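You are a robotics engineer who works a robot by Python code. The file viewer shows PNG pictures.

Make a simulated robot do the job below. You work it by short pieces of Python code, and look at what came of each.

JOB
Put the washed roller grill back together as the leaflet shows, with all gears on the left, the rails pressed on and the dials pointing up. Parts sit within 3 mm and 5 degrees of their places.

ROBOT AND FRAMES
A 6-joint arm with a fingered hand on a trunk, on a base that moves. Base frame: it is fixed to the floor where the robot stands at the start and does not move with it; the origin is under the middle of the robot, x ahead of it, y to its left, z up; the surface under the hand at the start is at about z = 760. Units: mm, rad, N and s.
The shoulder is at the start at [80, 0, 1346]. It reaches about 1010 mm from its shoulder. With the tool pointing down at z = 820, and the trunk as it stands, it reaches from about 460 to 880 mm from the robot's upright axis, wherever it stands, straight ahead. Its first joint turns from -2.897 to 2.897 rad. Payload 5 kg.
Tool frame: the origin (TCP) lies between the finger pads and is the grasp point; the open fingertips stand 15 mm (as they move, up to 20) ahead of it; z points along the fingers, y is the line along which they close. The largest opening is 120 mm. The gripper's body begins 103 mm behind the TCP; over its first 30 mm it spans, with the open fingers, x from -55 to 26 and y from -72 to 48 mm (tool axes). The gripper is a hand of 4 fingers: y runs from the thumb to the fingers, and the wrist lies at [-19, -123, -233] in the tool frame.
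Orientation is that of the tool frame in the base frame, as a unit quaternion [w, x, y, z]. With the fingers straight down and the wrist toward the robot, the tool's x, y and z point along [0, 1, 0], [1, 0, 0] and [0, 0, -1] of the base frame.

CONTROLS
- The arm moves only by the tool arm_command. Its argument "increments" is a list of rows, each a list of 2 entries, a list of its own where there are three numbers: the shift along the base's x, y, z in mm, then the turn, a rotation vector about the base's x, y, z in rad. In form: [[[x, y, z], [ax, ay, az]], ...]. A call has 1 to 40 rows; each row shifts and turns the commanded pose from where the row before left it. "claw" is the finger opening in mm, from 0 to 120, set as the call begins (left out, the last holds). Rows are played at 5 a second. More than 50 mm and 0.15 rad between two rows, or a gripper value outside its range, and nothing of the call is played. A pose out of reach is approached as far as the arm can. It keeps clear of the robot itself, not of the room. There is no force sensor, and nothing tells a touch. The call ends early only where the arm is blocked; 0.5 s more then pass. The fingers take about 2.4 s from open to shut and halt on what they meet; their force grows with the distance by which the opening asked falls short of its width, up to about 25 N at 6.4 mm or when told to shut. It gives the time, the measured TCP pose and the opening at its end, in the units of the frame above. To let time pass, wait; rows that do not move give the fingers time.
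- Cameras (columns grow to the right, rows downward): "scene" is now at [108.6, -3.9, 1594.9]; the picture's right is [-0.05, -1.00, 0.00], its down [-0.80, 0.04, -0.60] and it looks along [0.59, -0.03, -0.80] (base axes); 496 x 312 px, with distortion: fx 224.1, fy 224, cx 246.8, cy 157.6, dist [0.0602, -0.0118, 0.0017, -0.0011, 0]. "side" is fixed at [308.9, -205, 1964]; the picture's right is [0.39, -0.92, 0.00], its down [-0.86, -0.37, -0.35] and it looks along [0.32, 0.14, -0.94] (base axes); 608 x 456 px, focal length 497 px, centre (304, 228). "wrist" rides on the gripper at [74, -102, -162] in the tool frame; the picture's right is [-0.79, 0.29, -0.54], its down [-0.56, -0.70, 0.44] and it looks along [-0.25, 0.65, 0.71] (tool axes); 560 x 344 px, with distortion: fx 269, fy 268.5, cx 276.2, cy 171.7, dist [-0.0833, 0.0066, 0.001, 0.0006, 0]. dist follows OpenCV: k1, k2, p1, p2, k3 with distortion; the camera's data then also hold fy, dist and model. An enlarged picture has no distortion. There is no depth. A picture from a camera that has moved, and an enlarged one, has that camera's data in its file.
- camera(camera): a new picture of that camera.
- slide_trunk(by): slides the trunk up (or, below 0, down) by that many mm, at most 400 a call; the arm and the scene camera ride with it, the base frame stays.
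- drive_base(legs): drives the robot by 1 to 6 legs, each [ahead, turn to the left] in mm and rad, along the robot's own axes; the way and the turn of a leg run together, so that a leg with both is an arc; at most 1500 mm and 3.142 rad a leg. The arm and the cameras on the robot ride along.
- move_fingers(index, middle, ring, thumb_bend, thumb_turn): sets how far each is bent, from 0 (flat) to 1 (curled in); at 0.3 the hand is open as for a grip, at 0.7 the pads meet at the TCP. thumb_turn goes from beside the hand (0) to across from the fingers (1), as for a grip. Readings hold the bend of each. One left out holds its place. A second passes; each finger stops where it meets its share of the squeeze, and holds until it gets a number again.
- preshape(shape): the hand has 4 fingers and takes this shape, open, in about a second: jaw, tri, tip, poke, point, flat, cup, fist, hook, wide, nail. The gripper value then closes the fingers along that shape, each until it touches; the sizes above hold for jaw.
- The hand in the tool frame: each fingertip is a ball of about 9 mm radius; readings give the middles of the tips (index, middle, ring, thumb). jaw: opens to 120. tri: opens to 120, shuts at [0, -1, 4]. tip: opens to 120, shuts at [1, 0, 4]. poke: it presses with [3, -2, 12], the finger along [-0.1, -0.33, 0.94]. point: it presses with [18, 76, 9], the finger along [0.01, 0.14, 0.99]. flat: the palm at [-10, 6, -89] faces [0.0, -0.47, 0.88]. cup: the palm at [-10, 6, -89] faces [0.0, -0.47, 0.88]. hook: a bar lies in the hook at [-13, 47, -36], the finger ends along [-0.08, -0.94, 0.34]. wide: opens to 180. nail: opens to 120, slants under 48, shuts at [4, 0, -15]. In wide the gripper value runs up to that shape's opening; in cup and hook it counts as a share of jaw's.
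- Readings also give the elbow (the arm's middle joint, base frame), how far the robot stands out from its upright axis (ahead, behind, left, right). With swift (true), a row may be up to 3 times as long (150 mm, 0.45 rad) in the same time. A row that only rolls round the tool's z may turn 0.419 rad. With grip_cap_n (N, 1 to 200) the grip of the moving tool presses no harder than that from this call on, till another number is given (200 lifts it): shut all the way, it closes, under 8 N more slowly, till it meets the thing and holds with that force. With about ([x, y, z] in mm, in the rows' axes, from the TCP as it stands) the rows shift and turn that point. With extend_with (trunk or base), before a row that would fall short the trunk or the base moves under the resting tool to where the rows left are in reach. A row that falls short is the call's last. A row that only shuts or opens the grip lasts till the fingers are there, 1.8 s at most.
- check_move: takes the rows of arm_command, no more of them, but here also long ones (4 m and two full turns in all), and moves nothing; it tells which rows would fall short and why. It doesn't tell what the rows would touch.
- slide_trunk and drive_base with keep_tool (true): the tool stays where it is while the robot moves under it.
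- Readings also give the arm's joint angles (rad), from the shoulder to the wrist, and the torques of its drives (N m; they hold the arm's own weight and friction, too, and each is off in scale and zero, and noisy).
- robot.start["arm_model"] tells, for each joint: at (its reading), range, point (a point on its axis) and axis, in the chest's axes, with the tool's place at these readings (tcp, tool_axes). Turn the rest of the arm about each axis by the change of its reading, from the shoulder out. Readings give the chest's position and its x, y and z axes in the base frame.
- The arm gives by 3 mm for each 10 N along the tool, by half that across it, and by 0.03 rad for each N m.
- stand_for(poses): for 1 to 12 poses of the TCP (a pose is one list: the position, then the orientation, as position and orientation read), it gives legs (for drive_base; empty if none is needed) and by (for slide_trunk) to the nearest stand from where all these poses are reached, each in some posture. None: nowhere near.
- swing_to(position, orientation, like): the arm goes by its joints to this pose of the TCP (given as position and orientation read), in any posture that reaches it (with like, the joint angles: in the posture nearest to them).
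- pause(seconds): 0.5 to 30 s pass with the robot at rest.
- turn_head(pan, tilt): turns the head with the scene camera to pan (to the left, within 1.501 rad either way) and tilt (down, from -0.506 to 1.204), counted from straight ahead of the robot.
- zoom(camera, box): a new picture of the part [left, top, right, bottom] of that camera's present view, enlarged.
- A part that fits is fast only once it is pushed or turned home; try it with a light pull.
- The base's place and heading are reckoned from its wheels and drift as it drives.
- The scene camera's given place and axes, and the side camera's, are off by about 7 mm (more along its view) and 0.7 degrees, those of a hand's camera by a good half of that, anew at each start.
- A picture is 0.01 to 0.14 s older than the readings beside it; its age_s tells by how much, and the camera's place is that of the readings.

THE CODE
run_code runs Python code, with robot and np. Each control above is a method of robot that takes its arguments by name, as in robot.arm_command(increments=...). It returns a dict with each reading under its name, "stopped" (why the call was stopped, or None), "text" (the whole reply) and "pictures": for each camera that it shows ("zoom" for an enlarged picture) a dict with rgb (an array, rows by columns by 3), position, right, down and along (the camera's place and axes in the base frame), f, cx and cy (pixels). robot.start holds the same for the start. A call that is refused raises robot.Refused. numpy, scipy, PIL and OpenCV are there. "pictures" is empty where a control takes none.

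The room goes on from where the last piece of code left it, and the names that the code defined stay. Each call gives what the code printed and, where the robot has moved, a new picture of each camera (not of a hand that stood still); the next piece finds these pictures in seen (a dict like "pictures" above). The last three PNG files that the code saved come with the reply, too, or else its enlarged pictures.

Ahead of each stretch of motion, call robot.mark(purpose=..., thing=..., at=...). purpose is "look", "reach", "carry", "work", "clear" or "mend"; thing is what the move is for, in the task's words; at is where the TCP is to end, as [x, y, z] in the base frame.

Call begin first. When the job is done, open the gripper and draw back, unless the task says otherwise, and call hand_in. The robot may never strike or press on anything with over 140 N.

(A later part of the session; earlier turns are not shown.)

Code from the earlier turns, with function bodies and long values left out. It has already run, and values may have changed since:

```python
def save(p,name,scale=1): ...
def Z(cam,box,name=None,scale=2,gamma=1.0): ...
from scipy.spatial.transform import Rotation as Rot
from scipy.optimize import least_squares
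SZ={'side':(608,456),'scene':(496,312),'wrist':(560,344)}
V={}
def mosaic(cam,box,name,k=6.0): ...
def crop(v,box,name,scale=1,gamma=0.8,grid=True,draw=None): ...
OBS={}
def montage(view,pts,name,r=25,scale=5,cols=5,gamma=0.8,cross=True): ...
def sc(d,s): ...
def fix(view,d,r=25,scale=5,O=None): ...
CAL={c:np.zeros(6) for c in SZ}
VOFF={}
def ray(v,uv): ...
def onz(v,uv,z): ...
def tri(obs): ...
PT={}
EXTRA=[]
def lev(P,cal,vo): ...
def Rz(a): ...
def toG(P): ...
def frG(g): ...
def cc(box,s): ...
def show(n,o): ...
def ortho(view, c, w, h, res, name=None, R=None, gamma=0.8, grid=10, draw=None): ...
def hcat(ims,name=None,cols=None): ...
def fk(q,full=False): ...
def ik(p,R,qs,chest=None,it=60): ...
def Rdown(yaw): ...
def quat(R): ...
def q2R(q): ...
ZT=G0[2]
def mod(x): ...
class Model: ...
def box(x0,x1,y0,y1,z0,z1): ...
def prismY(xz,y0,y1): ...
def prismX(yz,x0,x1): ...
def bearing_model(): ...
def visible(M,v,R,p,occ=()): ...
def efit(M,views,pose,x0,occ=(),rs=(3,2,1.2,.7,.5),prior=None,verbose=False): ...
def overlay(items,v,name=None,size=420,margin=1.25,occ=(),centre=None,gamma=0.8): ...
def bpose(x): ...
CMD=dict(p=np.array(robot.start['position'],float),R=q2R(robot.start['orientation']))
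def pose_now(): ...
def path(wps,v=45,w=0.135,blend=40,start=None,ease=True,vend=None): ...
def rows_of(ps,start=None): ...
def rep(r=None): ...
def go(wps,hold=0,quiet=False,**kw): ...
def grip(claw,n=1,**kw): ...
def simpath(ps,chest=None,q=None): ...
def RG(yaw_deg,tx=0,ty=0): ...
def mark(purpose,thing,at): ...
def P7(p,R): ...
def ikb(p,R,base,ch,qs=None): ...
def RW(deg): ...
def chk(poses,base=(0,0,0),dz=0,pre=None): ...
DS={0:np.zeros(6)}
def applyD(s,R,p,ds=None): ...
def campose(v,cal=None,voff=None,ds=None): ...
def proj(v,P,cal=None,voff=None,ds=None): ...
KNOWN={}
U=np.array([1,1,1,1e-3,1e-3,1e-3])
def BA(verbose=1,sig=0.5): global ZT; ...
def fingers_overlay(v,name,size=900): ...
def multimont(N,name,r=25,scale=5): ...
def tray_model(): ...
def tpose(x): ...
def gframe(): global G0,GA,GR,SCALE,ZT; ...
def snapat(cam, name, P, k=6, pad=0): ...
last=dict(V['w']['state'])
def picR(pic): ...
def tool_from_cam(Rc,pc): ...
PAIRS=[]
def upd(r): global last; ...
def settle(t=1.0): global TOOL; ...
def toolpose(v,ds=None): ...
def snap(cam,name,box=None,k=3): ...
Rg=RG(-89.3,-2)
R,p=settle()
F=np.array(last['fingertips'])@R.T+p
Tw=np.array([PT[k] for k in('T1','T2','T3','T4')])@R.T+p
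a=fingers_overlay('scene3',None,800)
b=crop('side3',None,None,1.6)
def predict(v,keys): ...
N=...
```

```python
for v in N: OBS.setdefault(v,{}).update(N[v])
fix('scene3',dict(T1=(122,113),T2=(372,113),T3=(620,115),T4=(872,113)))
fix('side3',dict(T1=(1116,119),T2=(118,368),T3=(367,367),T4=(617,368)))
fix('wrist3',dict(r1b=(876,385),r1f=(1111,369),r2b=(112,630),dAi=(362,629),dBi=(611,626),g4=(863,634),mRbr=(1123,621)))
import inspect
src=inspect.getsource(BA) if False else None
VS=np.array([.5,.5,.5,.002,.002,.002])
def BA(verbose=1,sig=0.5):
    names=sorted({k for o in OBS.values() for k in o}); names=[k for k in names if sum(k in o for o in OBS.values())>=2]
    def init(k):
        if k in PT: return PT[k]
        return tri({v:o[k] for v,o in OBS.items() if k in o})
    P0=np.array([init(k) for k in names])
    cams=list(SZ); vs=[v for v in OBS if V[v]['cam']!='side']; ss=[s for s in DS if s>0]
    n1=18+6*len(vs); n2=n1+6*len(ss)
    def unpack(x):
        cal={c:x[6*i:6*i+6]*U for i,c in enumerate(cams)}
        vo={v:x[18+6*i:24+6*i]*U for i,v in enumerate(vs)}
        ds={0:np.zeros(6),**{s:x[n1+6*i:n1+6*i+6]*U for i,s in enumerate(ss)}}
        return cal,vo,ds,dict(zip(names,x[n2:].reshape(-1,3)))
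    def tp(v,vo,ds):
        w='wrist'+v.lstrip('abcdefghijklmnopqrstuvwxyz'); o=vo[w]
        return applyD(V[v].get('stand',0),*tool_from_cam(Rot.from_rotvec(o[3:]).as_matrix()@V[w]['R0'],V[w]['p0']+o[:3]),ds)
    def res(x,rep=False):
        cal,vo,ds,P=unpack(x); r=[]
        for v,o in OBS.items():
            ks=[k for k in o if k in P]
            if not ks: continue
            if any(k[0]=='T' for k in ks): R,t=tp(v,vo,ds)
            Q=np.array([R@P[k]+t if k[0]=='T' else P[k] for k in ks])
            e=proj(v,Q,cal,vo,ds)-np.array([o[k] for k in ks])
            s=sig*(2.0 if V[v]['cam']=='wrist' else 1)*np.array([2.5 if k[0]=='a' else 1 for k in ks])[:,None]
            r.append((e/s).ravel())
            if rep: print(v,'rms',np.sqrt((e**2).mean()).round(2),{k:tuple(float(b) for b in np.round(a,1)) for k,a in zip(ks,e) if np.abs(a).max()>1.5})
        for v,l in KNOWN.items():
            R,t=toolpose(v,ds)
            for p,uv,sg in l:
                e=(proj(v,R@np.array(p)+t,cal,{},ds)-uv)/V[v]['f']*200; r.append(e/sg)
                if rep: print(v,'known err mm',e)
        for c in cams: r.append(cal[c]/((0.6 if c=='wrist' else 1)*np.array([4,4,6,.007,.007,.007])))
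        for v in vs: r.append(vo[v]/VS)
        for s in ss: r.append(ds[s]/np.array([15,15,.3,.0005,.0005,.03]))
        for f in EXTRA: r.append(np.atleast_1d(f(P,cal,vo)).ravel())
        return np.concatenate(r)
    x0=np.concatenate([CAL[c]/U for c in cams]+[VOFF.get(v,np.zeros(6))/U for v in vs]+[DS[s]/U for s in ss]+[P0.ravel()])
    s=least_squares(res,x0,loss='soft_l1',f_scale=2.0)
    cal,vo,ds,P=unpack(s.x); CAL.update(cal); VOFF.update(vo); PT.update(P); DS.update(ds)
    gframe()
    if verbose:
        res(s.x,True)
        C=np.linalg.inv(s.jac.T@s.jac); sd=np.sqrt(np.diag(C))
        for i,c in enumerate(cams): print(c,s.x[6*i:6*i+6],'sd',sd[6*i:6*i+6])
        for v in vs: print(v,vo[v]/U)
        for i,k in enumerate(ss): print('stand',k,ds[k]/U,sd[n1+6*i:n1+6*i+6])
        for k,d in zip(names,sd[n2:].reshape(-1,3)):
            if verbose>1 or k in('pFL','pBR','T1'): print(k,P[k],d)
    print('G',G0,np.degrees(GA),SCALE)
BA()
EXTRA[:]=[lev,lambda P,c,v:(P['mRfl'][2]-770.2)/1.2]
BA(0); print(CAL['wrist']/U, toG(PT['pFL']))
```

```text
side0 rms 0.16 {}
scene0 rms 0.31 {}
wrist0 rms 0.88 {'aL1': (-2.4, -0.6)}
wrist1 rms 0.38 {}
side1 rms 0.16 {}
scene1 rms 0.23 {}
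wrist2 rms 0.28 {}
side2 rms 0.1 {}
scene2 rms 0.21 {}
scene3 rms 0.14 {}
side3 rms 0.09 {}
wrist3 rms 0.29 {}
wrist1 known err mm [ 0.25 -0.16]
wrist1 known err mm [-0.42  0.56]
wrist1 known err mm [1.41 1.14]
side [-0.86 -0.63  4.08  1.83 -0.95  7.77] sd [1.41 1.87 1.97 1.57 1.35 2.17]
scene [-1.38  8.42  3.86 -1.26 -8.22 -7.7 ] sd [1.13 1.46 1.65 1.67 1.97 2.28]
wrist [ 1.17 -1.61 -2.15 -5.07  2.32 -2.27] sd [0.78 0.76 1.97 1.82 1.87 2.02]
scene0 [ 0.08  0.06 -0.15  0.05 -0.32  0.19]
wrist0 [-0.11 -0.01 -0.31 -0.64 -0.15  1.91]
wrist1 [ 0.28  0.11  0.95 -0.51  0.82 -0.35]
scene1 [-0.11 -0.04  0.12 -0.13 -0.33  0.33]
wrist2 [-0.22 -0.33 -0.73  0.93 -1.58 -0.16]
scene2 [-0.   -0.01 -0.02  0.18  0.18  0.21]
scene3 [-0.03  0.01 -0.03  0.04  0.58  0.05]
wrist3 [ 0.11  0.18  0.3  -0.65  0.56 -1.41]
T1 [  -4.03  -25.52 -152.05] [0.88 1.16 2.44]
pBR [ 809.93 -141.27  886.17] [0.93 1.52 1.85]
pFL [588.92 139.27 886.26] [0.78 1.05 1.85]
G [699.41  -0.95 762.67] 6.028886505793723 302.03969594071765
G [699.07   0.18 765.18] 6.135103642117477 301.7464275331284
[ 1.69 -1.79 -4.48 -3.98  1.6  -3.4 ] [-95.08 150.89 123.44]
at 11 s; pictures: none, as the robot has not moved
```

```python
go([(CMD['p']+[0,0,2.8]+GR@[0,1.5,0],None,5)],claw=0,hold=4); print(last['fingertips'],last['bend'],last['joint torques'])
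mark('carry','tray',frG([-105,0,75]))
go([(CMD['p']+[0,0,32],None,12)]); print(last['fingertips'],last['bend'],last['joint torques'])
R,p=settle(); print(toG(p),p-CMD['p'],Rot.from_matrix(R@CMD['R'].T).as_rotvec()*1e3)
snap('wrist','w',[60,0,400,344],k=2); snapat('scene','s',frG([[-190,-230,30],[90,-230,30],[90,-450,30],[-190,-450,30]]),pad=5); snapat('side','d',frG([[-190,-230,30],[90,-230,30],[90,-450,30],[-190,-450,30]]),k=4,pad=5)
crop('w',None,'a.png',1.3);crop('s',None,'b.png',2);
```

```text
t 12.7 stop None pos [ 678.8 -249.8  786.8] G [ -46.87 -246.38   21.62] err [0.56 0.84 2.22] [ 1.07 -3.92 -1.56] w 22.3 chest [-0.4, 0.8, 1345.6]
[[11.2, 18.5, 5.3], [-11.7, 17.9, 4.1], [-33.7, -7.4, -73.3], [-1.0, -23.1, 3.1]] [0.64, 0.64, 1.0, 0.61, 1.0] [-0.12, 19.2, 0.39, 6.56, -0.44, 0.16, 0.08]
t 14.0 stop None pos [ 678.6 -252.1  817. ] G [ -47.32 -248.65   51.82] err [ 0.36 -1.46  0.42] [ 4.83  0.27 -3.62] w 5.5 chest [-0.2, 0.6, 1345.6]
[[10.3, 10.8, 5.2], [-11.7, 9.3, 5.4], [-33.4, -7.3, -64.9], [0.0, -12.3, 2.9]] [0.68, 0.7, 0.95, 0.68, 1.0] [-0.37, 22.27, 0.11, 8.69, -1.06, 0.76, 0.21]
[ -47.24 -249.79   51.26] [ 0.56 -2.59 -0.15] [ 1.42 -0.81 -1.28]
at 14 s; pictures: scene, wrist, side, a.png, b.png
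```

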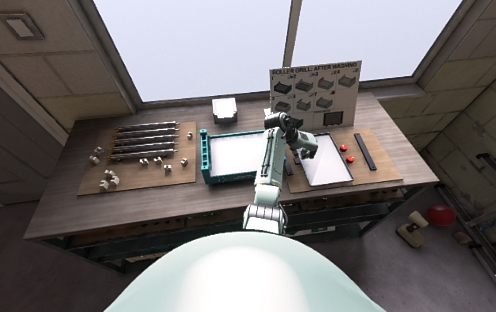

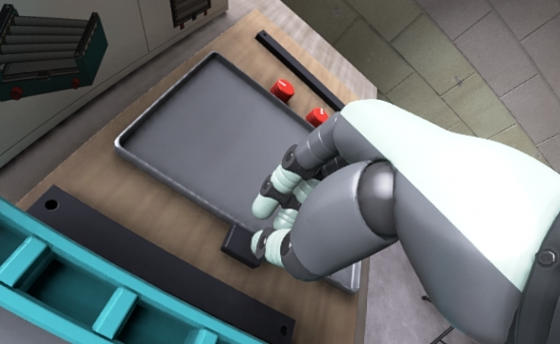

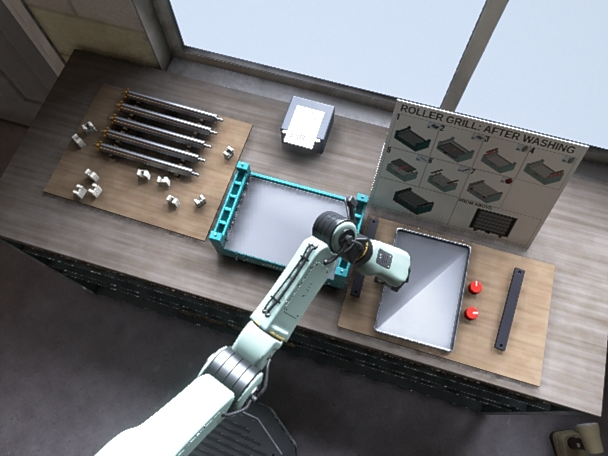

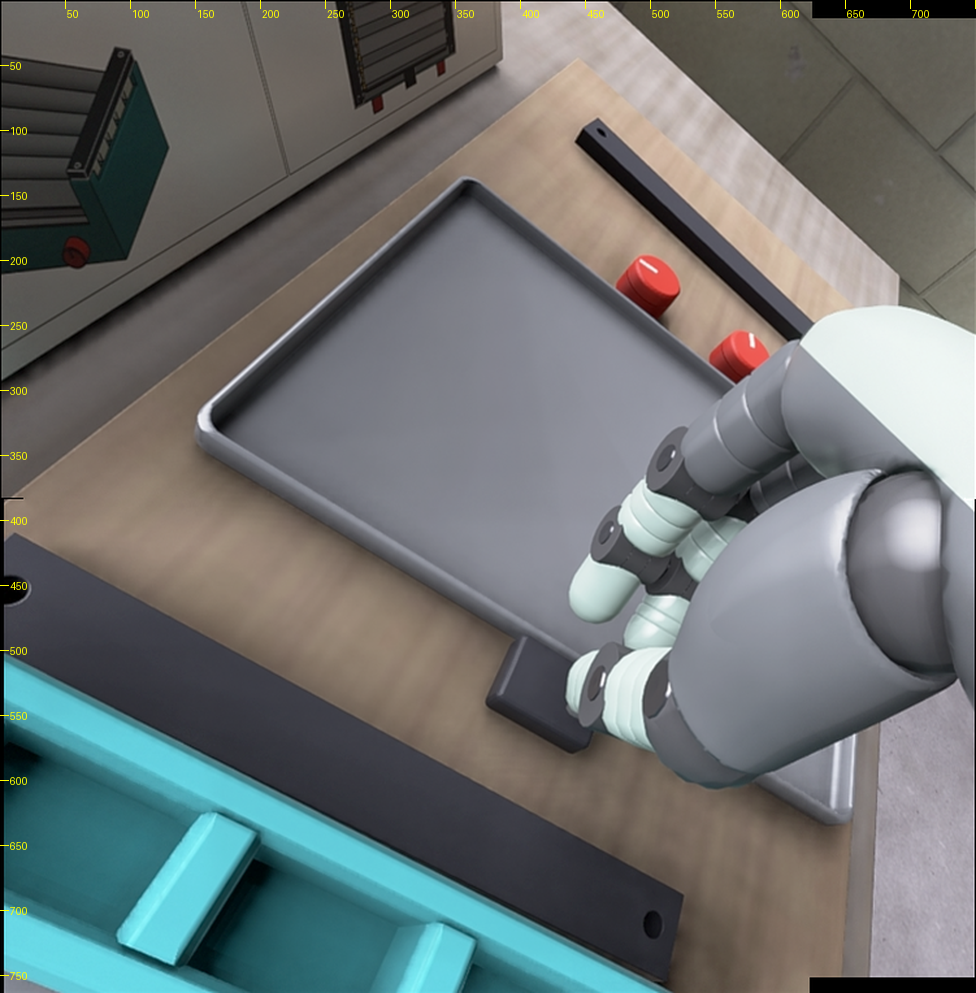

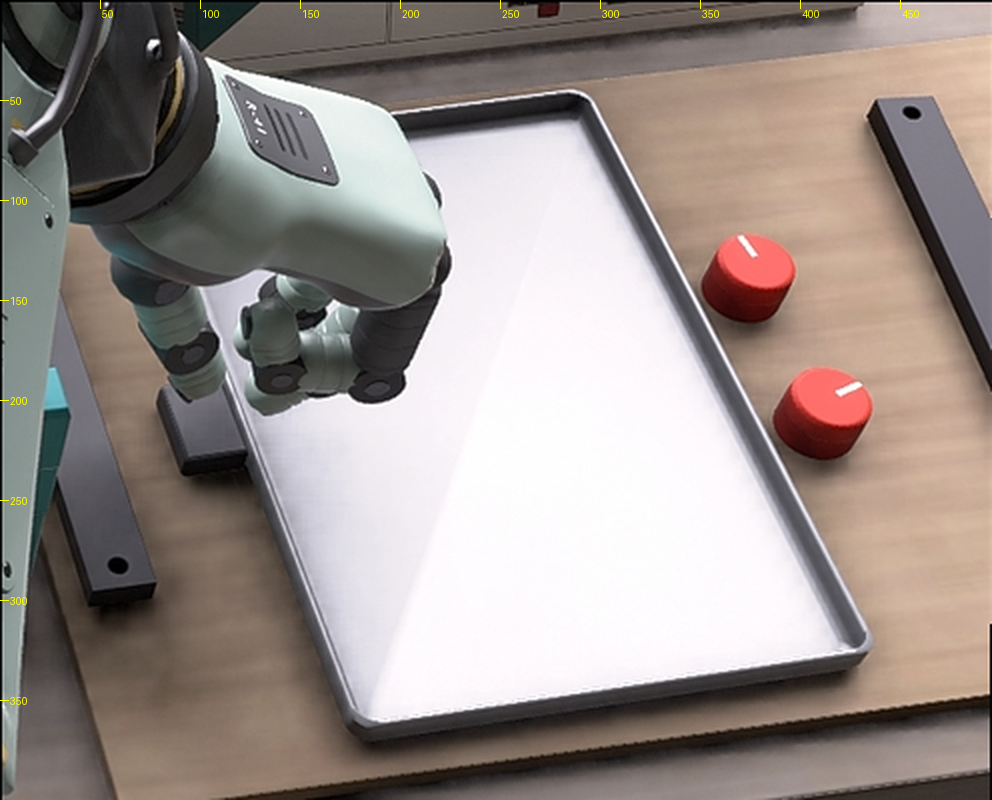

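```python
F=np.array(last['fingertips'])@R.T+p; Tw=np.array([PT[k] for k in('T1','T2','T3','T4')])@R.T+p
st=np.array([PT[k] for k in('r1f','r2b','r2f','dAi','dBi','mRfl')])
snapat('scene','scene4',np.r_[F,Tw,st],pad=6); snapat('side','side4',np.r_[F,Tw],pad=6); snap('wrist','wrist4',[0,0,400,344],k=3)
a=fingers_overlay('scene4',None,800); b=fingers_overlay('wrist4',None,800); hcat([a,b],'a.png')
N={'scene4':predict('scene4',['T1','T2','T3','T4','r1f','r2b','r2f','dAi','dBi','mRfl']),'side4':predict('side4',['T1','T2','T3','T4']),'wrist4':predict('wrist4',['r1b','r1f','r2b','dAi','dBi','g4','mRbr'])}
multimont(N,'c.png')
```

```text
[52, 126, 140, 214] 9.090909090909092 [[109.47 163.97]
 [116.55 188.46]
 [119.64 155.79]
 [ 83.11 177.9 ]]
[803, 638, 1066, 901] 3.041825095057034 [[ 931.42  723.3 ]
 [ 994.28  770.41]
 [1252.69  792.64]
 [ 939.58  816.56]]
at 14 s; pictures: a.png, c.png
```

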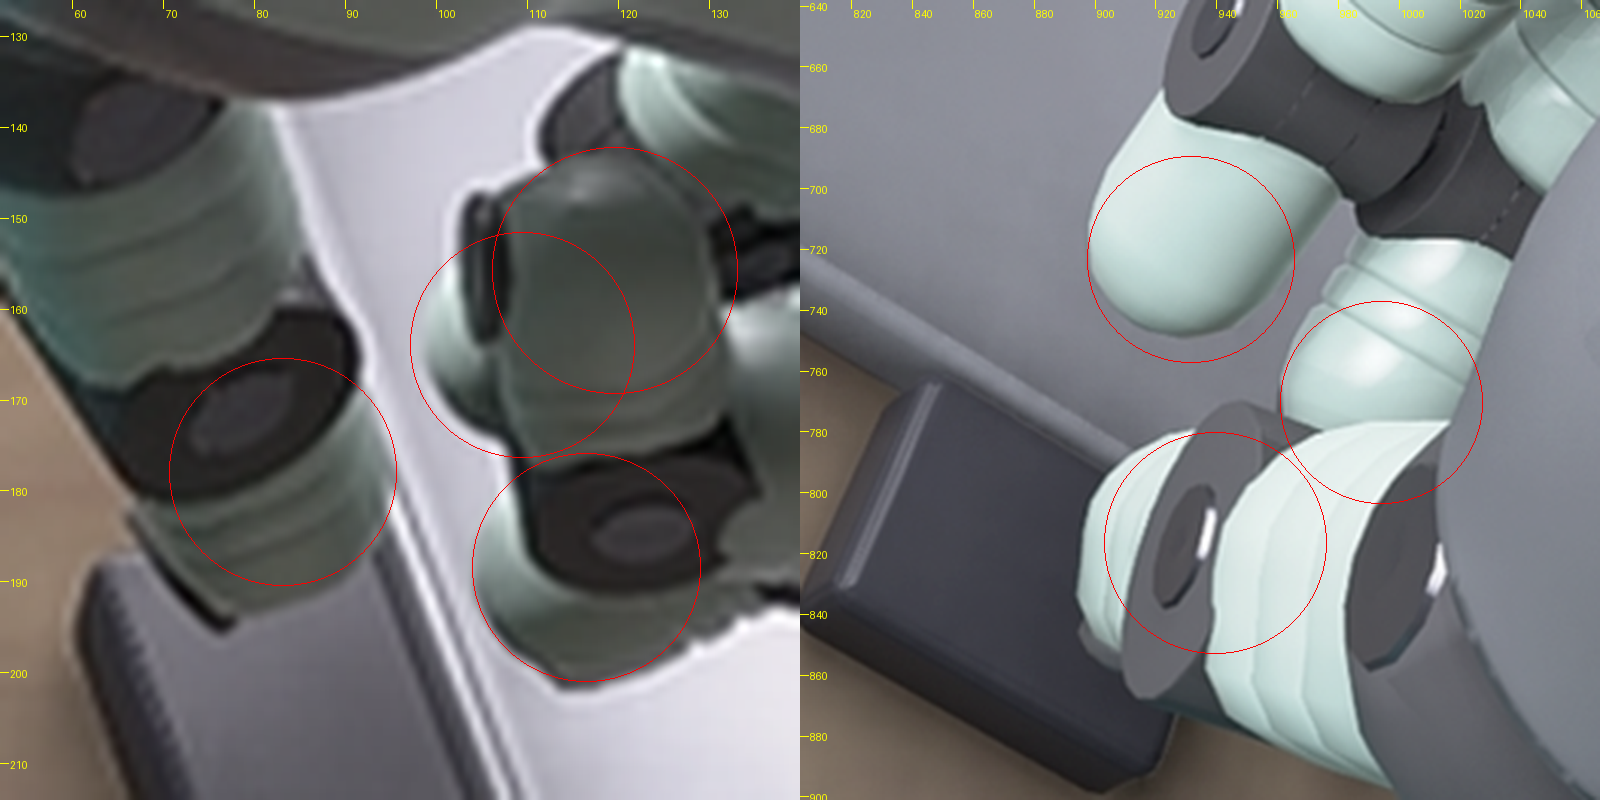

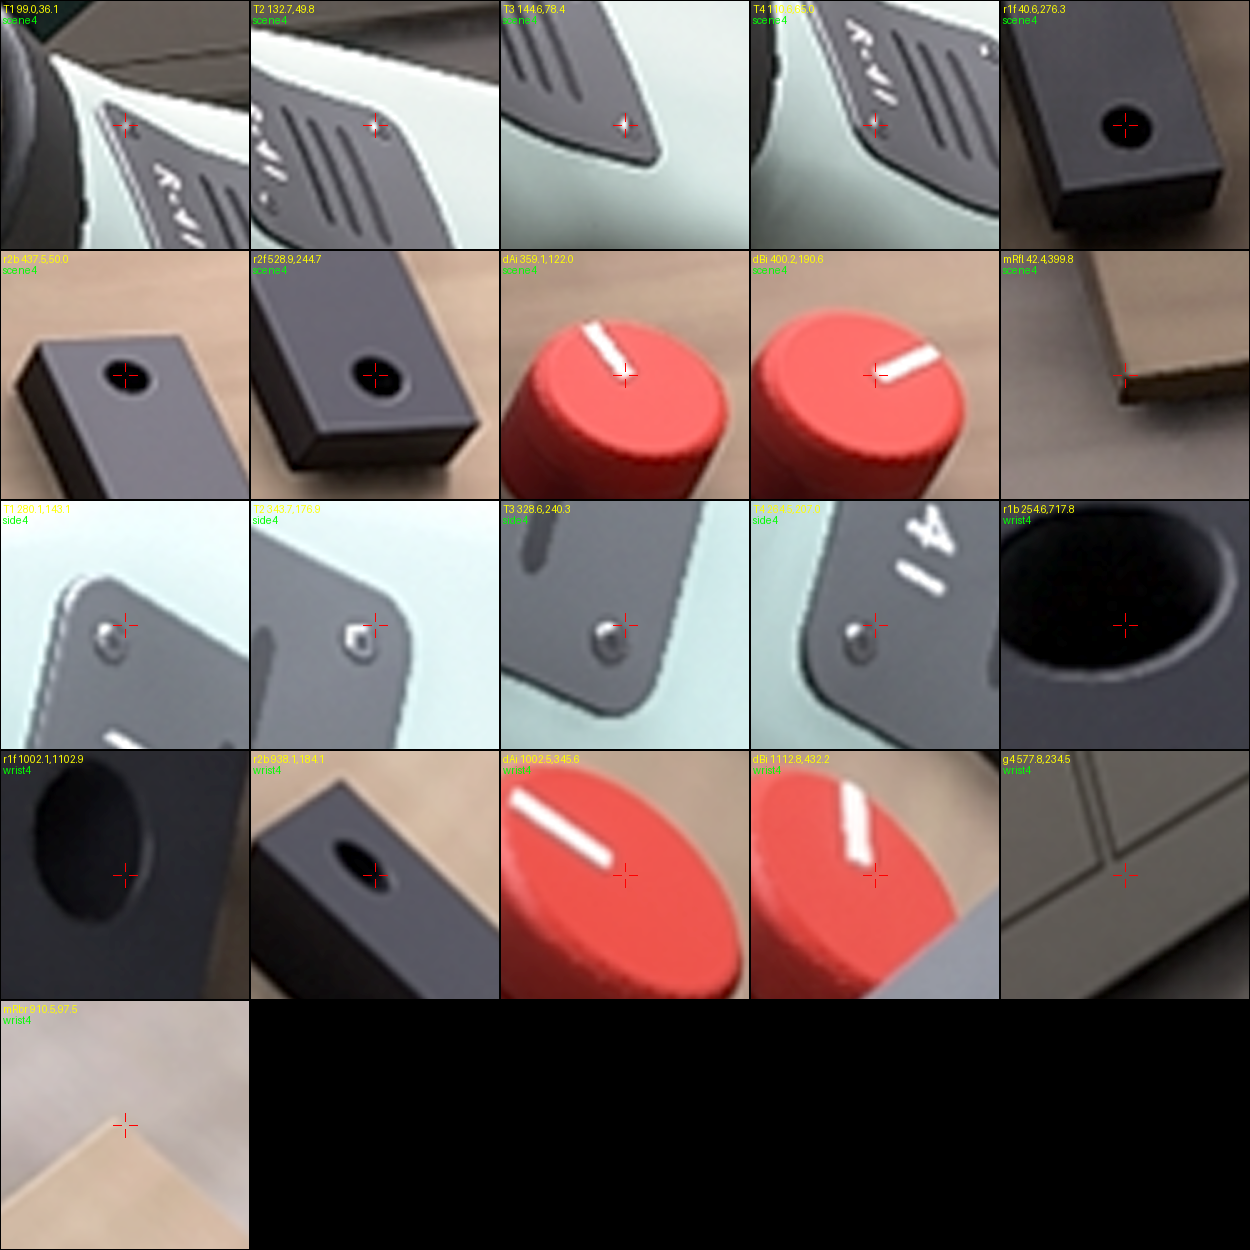

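```python
for v in N: OBS.setdefault(v,{}).update(N[v])
fix('scene4',dict(T1=(128,126),T2=(379,127),T3=(628,127),T4=(878,128),r1f=(1127,127),r2b=(127,377),r2f=(377,377),dAi=(627,378),dBi=(877,376),mRfl=(1124,378)))
fix('side4',dict(T1=(111,642),T2=(360,641),T3=(610,641),T4=(860,642)))
fix('wrist4',dict(r1b=(1106,589),r1f=(92,840),r2b=(363,867),dAi=(610,863),dBi=(861,861),g4=(1109,863),mRbr=(117,1114)))
OBS['wrist4'].update(Tfi=(928.2,717.9),Tfm=(991,767.9)); OBS['scene4'].update(Tfi=(109.9,164.1),Tfm=(115.6,189.8))
ft=np.array(last['fingertips']); PT['Tfi']=ft[0]; PT['Tfm']=ft[1]
fpri=lambda P,c,v,ft=ft:np.r_[(P['Tfi']-ft[0]),(P['Tfm']-ft[1])]/0.9
VS[:]=[.7,.7,.7,.002,.002,.002]
EXTRA[:]=[lev,fpri]; BA(); print(PT['Tfi'],PT['Tfm'])
o=VOFF['wrist3']; R3,p3=tool_from_cam(Rot.from_rotvec(o[3:]).as_matrix()@V['wrist3']['R0'],V['wrist3']['p0']+o[:3]); print(toG(np.array(V['wrist3']['state']['fingertips'])@R3.T+p3))
```

```text
side0 rms 0.17 {}
scene0 rms 0.32 {}
wrist0 rms 0.94 {'aL1': (-2.5, -1.1)}
wrist1 rms 0.35 {}
side1 rms 0.16 {}
scene1 rms 0.2 {}
wrist2 rms 0.27 {}
side2 rms 0.06 {}
scene2 rms 0.2 {}
scene3 rms 0.13 {}
side3 rms 0.1 {}
wrist3 rms 0.23 {}
scene4 rms 0.15 {}
side4 rms 0.09 {}
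wrist4 rms 0.29 {}
wrist1 known err mm [-0.36 -0.42]
wrist1 known err mm [-1.16  0.22]
wrist1 known err mm [0.7  0.17]
side [-1.06 -1.87  2.71  1.44 -1.69  6.35] sd [1.41 1.59 1.58 1.4  1.23 1.58]
scene [-1.31  7.55  2.55 -0.93 -9.12 -9.04] sd [1.06 1.27 1.36 1.52 1.5  1.84]
wrist [ 2.07 -1.25 -4.35 -3.95  1.49 -3.3 ] sd [0.59 0.6  0.78 1.43 1.66 1.77]
scene0 [ 0.02  0.2  -0.08  0.16  0.02  0.12]
wrist0 [-0.18  0.01 -0.61 -0.08 -0.63  2.44]
wrist1 [ 0.76  0.19  1.09 -0.41  1.   -0.32]
scene1 [-0.22  0.01  0.11 -0.14 -0.14  0.48]
wrist2 [ 0.14 -0.49 -1.1   0.3  -1.24 -0.23]
scene2 [ 0.03 -0.05 -0.   -0.03 -0.14  0.13]
scene3 [-0.02 -0.01 -0.01 -0.15  0.23 -0.04]
wrist3 [ 0.44 -0.11  0.18 -0.83  0.64 -1.56]
scene4 [ 0.06 -0.11 -0.14  0.29  0.1   0.18]
wrist4 [-1.38  0.28  0.58  0.86  0.11  0.11]
T1 [  -4.72  -26.8  -155.7 ] [0.62 0.59 0.96]
pBR [ 809.67 -140.04  888.14] [0.79 0.8  0.9 ]
pFL [588.32 140.06 888.21] [0.67 0.64 0.89]
G [699.     0.06 764.75] 6.117660545052633 301.92755319444416
[11.04 11.45  5.3 ] [-11.36   9.22   5.86]
[[ -37.25 -272.33   17.88]
 [ -60.15 -272.04   17.93]
 [ -81.45 -238.2    86.28]
 [ -48.33 -221.31   17.42]]
at 14 s; pictures: none, as the robot has not moved
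```

```python
def tray_model():
    a,b,h,w=94.3,135,14,3
    return Model([box(-a,-a+w,-b+7,b-7,3,h),box(a-w,a,-b+7,b-7,3,h),box(-a+7,a-7,-b,-b+w,3,h),box(-a+7,a-7,b-w,b,3,h),box(-a-24.5,-a,-17,17,2,h)],2.0)
MT=tray_model()
c=frG([-48,-351,0]); xT=efit(MT,['wrist4','scene4'],tpose,[c[0],c[1],GA-np.pi/2+.01],rs=(2,1.5,1,.7),verbose=True); print(toG(np.r_[xT[:2],ZT]),np.degrees(xT[2]-GA))
hcat([overlay([(MT,*tpose(xT))],v,size=800,margin=1.05) for v in('wrist4','scene4')],'a.png')
mark('mend','tray',np.r_[xT[:2],ZT+15])
Rg=Rdown(xT[2])
go([(np.r_[xT[:2],ZT+48],Rg)],claw=120,v=30)
r=upd(robot.preshape(shape='wide')); print(r['fingertips'],r['bend'],r['width'])
r=grip(142)
```

```text
med 0.058 n 561
[ -48.03 -351.04    0.  ] -89.26719488071447
t 15.5 stop None pos [ 688.5 -355.2  811.4] G [ -48.3  -352.12   46.65] err [-0.16 -1.11 -1.35] [-2.12  1.88 -5.46] w 88.2 chest [-0.1, 0.7, 1345.6]
[[8.3, 98.8, -19.1], [-13.7, 96.2, -16.6], [-36.9, 92.7, -18.7], [-0.6, -100.4, -18.3]] [0.14, 0.17, 0.16, 0.0, 1.0] 178.9
t 18.3 stop None pos [ 688.6 -355.2  811.2] G [ -48.2  -352.13   46.45] err [-0.06 -1.11 -1.55] [-4.11  1.76 -5.46] w 143.6 chest [-0.0, 0.6, 1345.6]
[[7.9, 74.2, -1.1], [-13.8, 76.8, -1.3], [-35.1, 81.4, -7.4], [-0.2, -71.7, -1.6]] [0.3, 0.27, 0.24, 0.09, 1.0]
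at 18 s; pictures: scene, wrist, side, a.png
```

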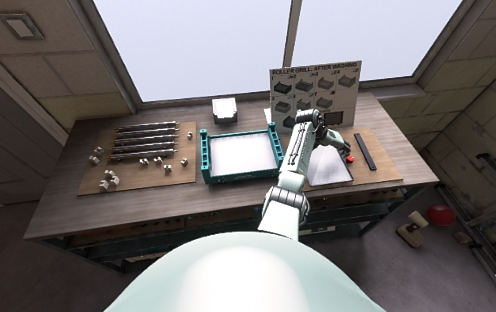

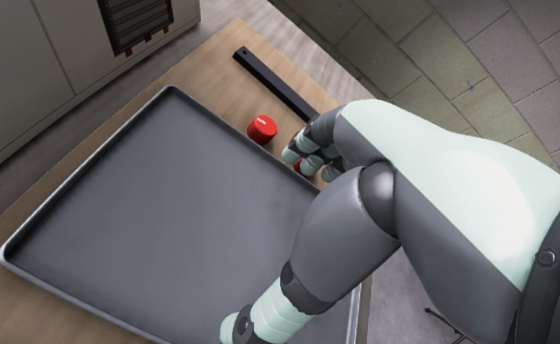

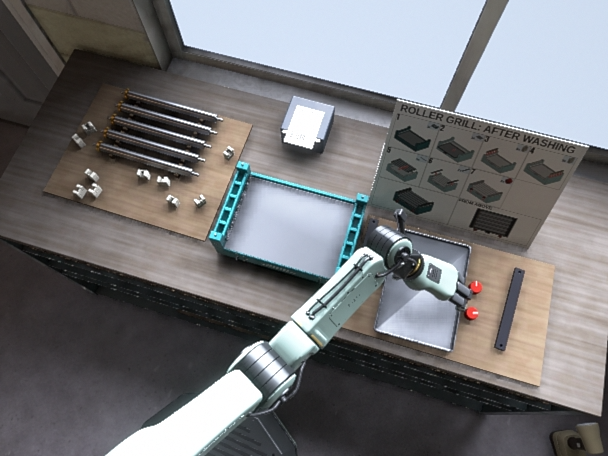

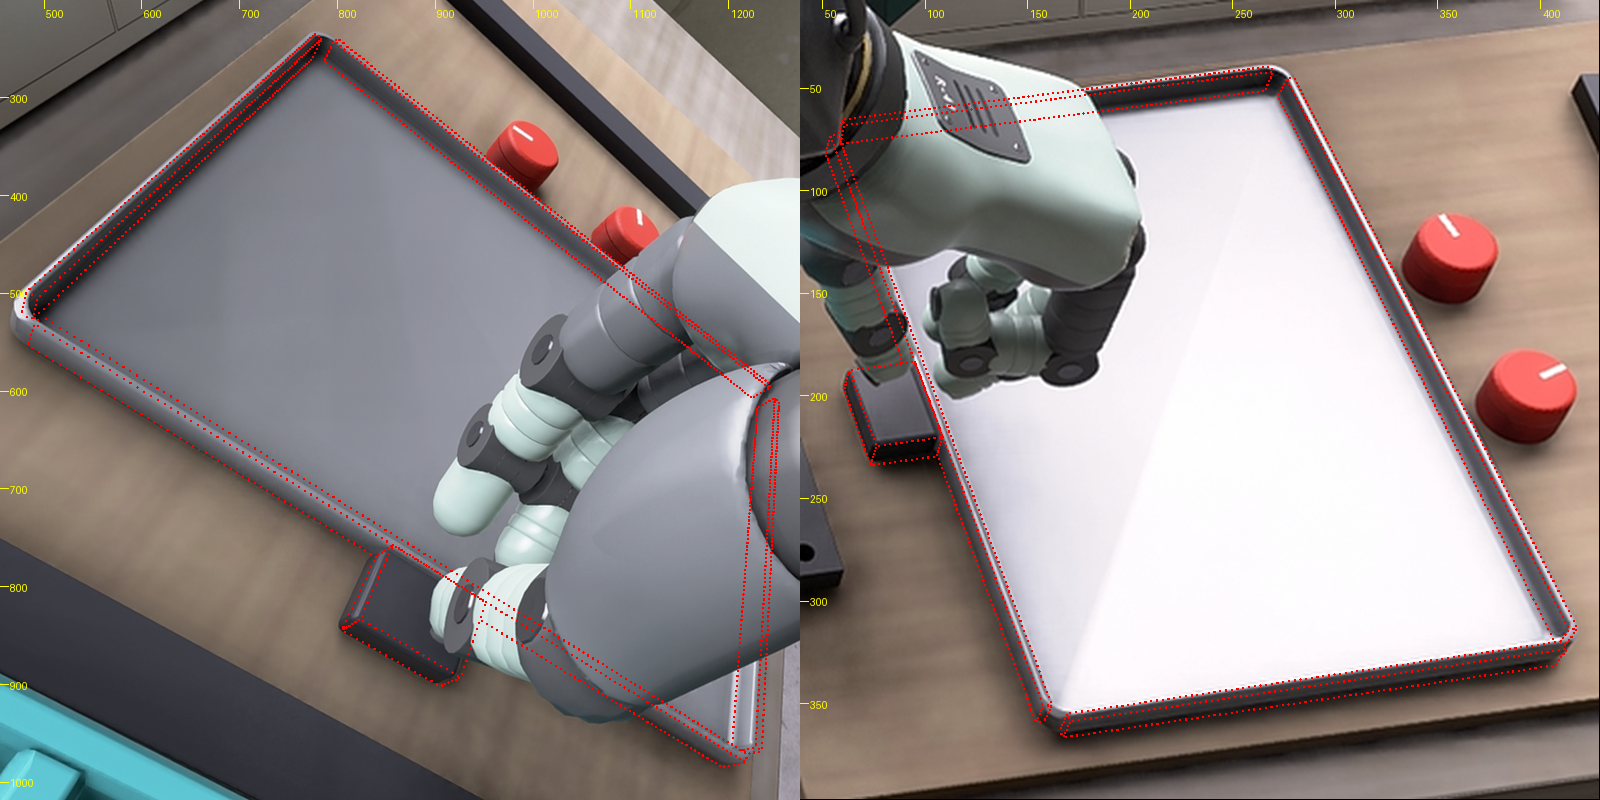

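```python
pg=frG([-45,-349,0])
go([(pg+[0,0,30],Rg,14),(pg+[0,0,13.5],Rg,8)],blend=5); print(last['fingertips'],last['joint torques'])
go([(pg+[0,0,10],Rg,2)],claw=168,hold=3); print(last['fingertips'],last['bend'],last['joint torques'])
R,p=settle(); print(toG(np.array(last['fingertips'])@R.T+p))
F=np.array(last['fingertips'])@R.T+p
snapat('scene','s',F,pad=8); snap('wrist','w',[180,90,380,344],k=3)
crop('s',None,'a.png',2.5); crop('w',None,'b.png',1.3);
```

```text
t 19.8 stop None pos [ 691.1 -353.3  780.5] G [ -45.51 -350.51   15.75] err [-0.35 -1.56  2.25] [-5.87 -2.36 -3.46] w 140.9 chest [-0.3, 0.8, 1345.7]
[[7.7, 78.6, -1.4], [-14.1, 81.7, -1.9], [-35.1, 81.4, -7.4], [0.3, -79.8, -4.6]] [-0.34, 21.55, 0.19, 7.63, -0.41, 0.41, 0.13]
t 22.1 stop None pos [ 690.9 -353.3  777.3] G [ -45.71 -350.49   12.55] err [-0.55 -1.56  2.55] [-7.99 -0.48 -3.46] w 169.6 chest [-0.4, 1.0, 1345.6]
[[8.0, 87.5, -10.7], [-14.0, 92.7, -15.0], [-35.4, 89.9, -13.9], [-0.2, -82.1, -7.0]] [0.22, 0.19, 0.19, 0.0, 1.0] [0.95, 22.24, 0.24, 7.85, -0.97, 0.63, 0.15]
[[ -36.34 -437.32   24.96]
 [ -58.28 -442.74   29.26]
 [ -79.71 -440.19   28.11]
 [ -46.45 -267.85   20.09]]
at 22 s; pictures: scene, wrist, side, a.png, b.png
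```

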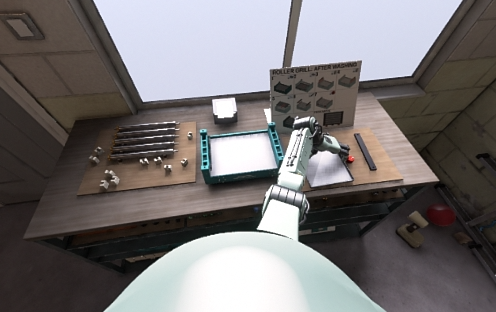

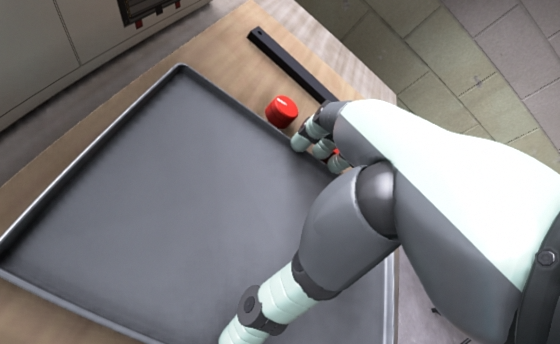

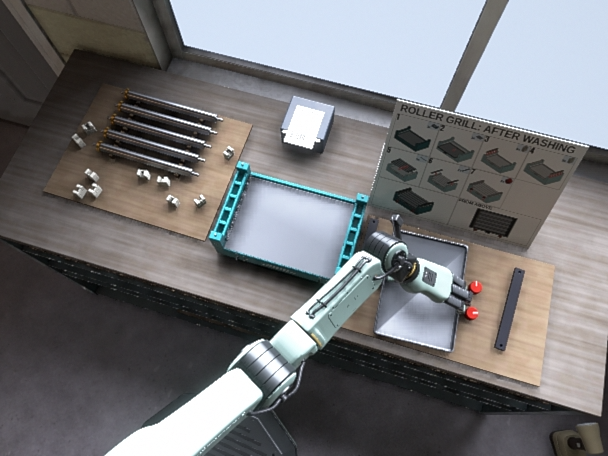

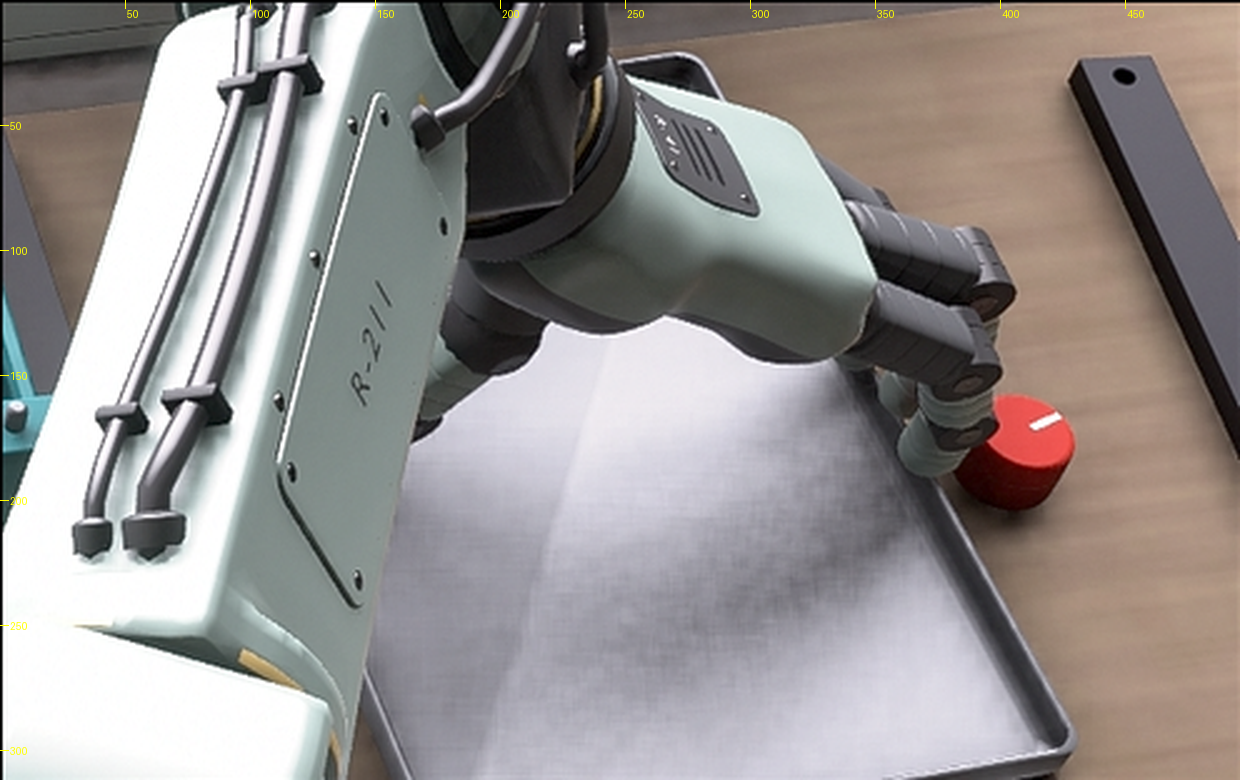

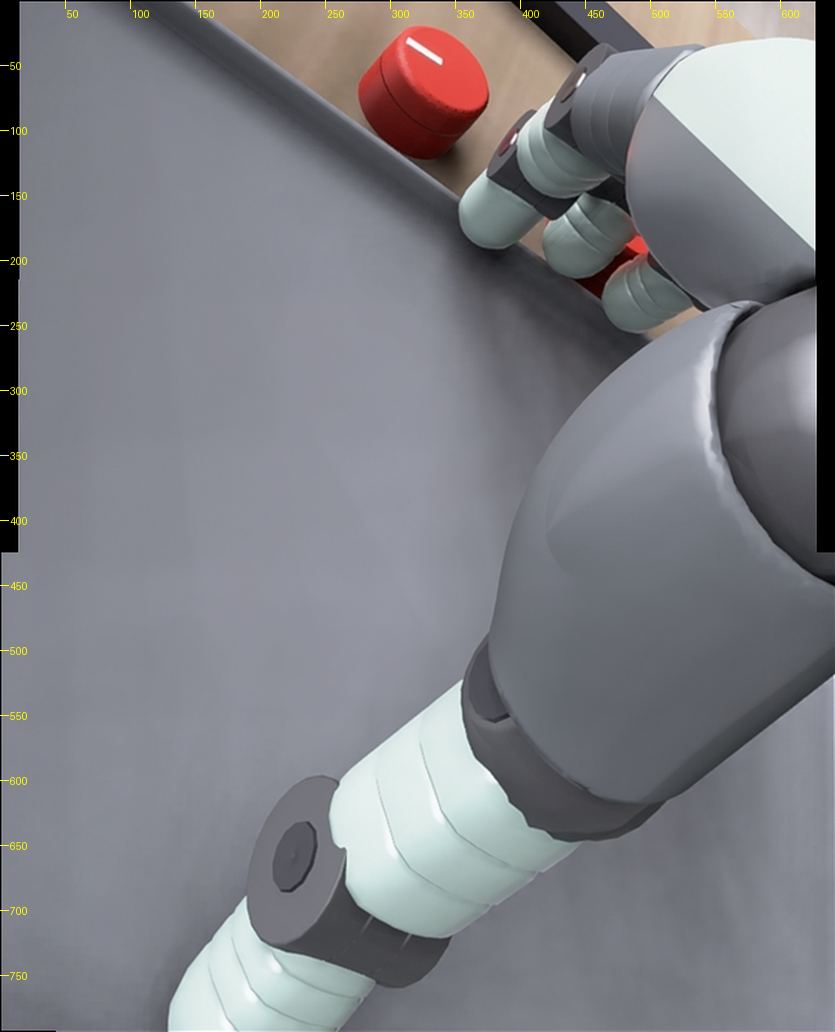

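```python
mark('mend','tray',frG([-48,-241,14]))
go([(CMD['p']+[0,0,40],None,16)],claw=125)
r=upd(robot.preshape(shape='tip')); print(r['fingertips'],r['bend'],r['width'])
Rg=RG(0.7)
go([(frG([-48,-243,52]),Rg)],claw=48,w=0.14); print(last['fingertips'],last['bend'])
R,p=settle(); print(toG(p))
snap('wrist','w',[0,0,400,344],k=3); snapat('side','d',frG([[-190,-200,30],[90,-200,30],[90,-480,30],[-190,-480,30]]),k=6,pad=5);snapat('scene','s',frG([[-190,-200,30],[90,-200,30],[90,-480,30],[-190,-480,30]]),k=6,pad=5)
crop('w',None,'a.png',1); crop('s',None,'b.png',2);
```

```text
t 23.4 stop None pos [ 689.7 -351.8  816. ] G [ -46.75 -348.87   51.25] err [-1.75 -0.06  1.25] [ 2.12 -1.88 -3.46] w 129.4 chest [0.1, 0.5, 1345.6]
[[-0.2, 68.4, 3.0], [-12.3, -3.8, -49.0], [-31.9, -9.3, -60.2], [-0.4, -69.8, 1.3]] [0.31, 0.9, 0.92, 0.3, 0.97] 113.1
t 27.5 stop None pos [ 676.9 -247.5  817.9] G [ -48.36 -243.8    53.15] err [-0.27 -0.83  1.15] [ 2.99 -2.66 -5.8 ] w 45.9 chest [-0.0, 0.7, 1345.6]
[[1.0, 32.2, 5.3], [-11.5, -4.6, -55.0], [-32.8, -7.9, -65.5], [-0.2, -34.3, 4.2]] [0.54, 0.93, 0.95, 0.55, 1.0]
[ -49.51 -243.52   52.19]
at 28 s; pictures: scene, wrist, side, a.png, b.png
```

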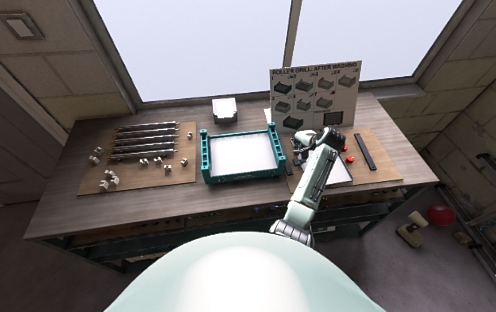

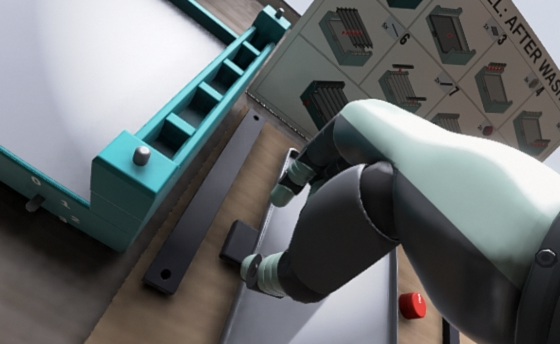

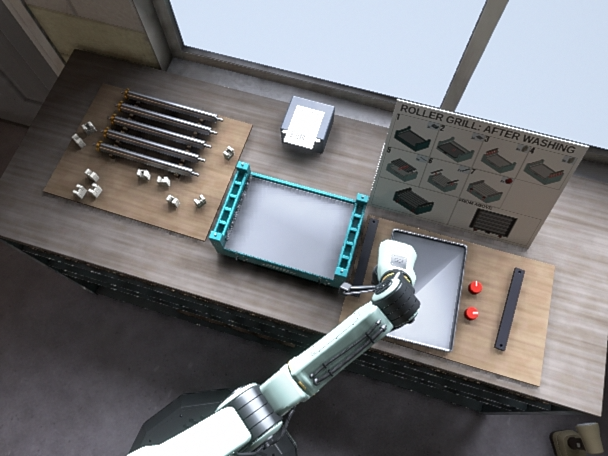

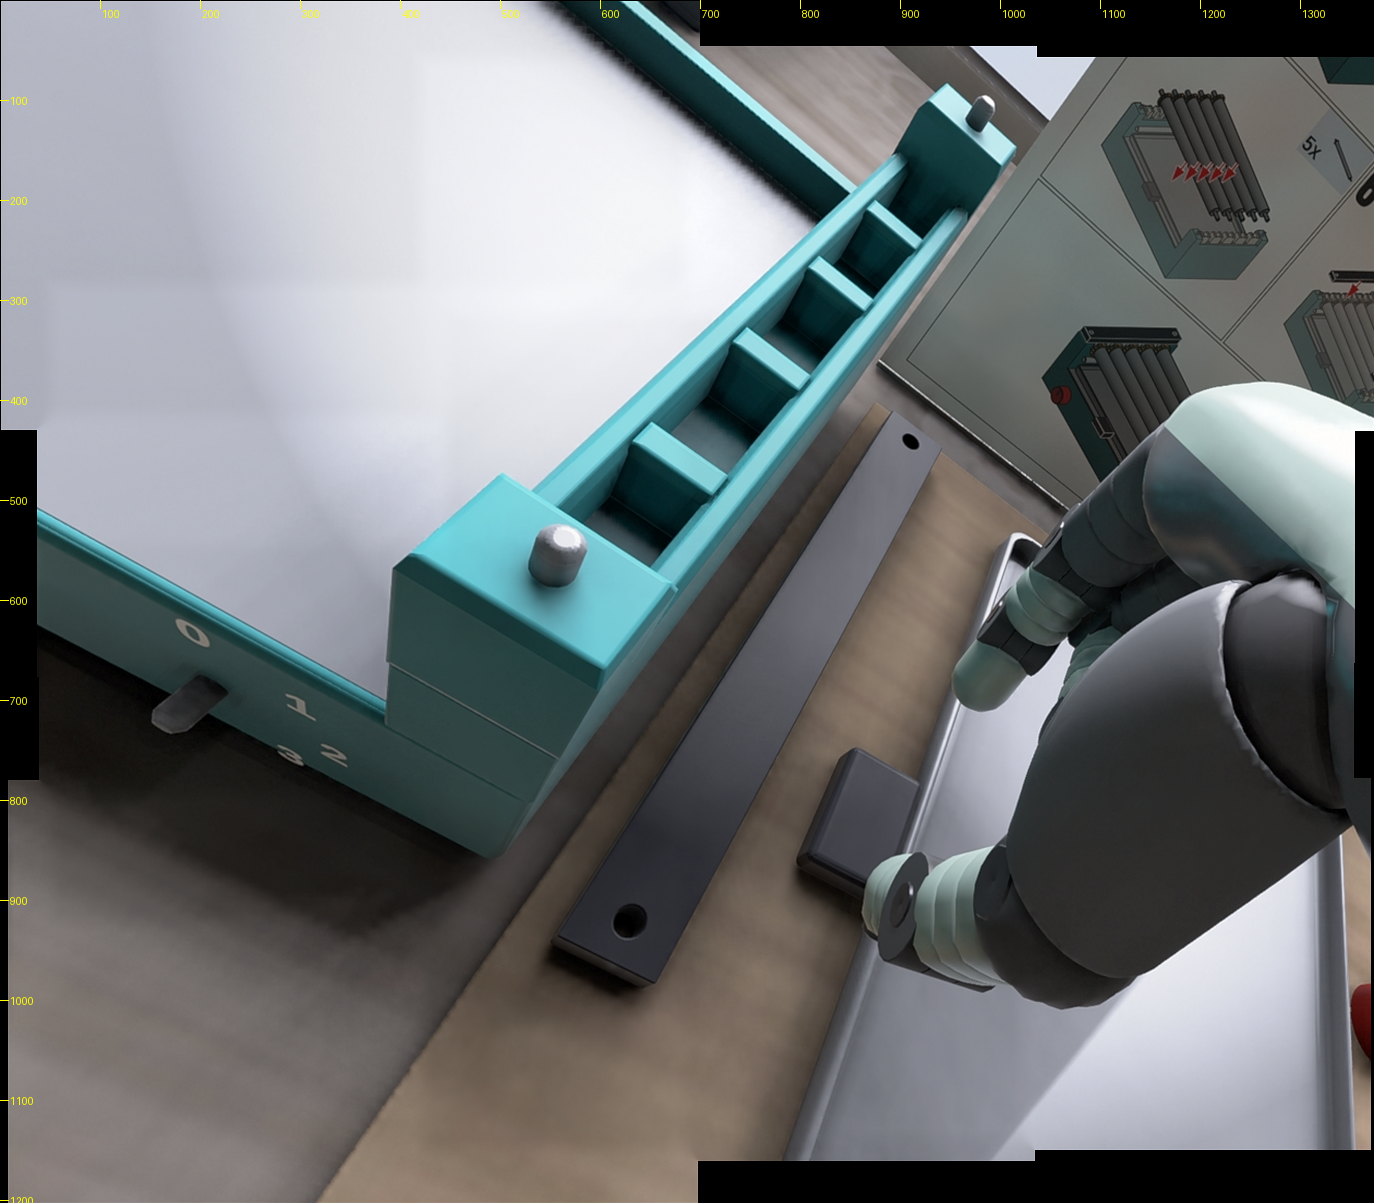

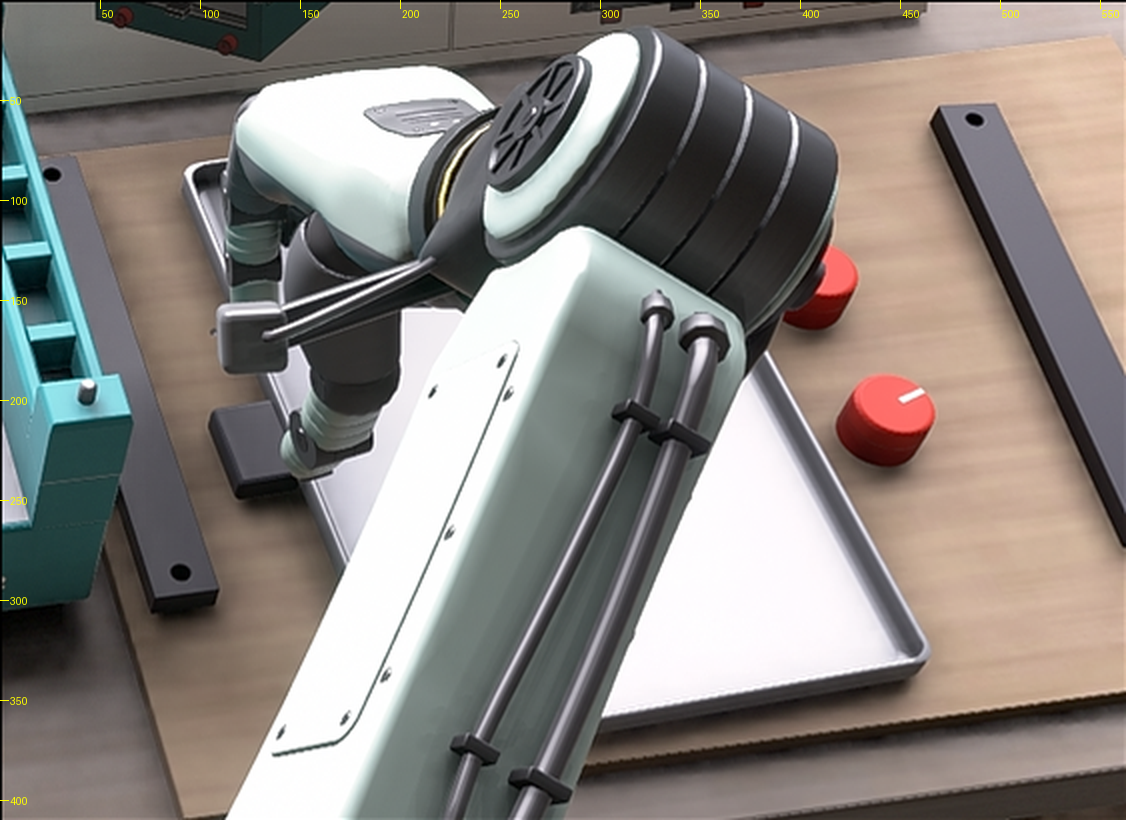

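```python
for a,b in(('w','wrist5'),('d','side5'),('s','scene5')): V[b]=dict(V[a],name=b)
snapat('wrist','shaft5',frG([[-110,-106,27]]),k=6); crop('shaft5',None,'a.png',2.2,gamma=0.45)
snapat('wrist','pocket5',frG([[-100,-140,100],[-100,-166,100],[0,-140,100],[0,-166,100]]),k=6,pad=8); crop('pocket5',None,'b.png',1.1,gamma=0.6)
N={'wrist5':predict('wrist5',['r1b','r1f','pFR','pBR','g1','g3'])}
multimont(N,'c.png')
```

```text
at 28 s; pictures: a.png, b.png, c.png
```

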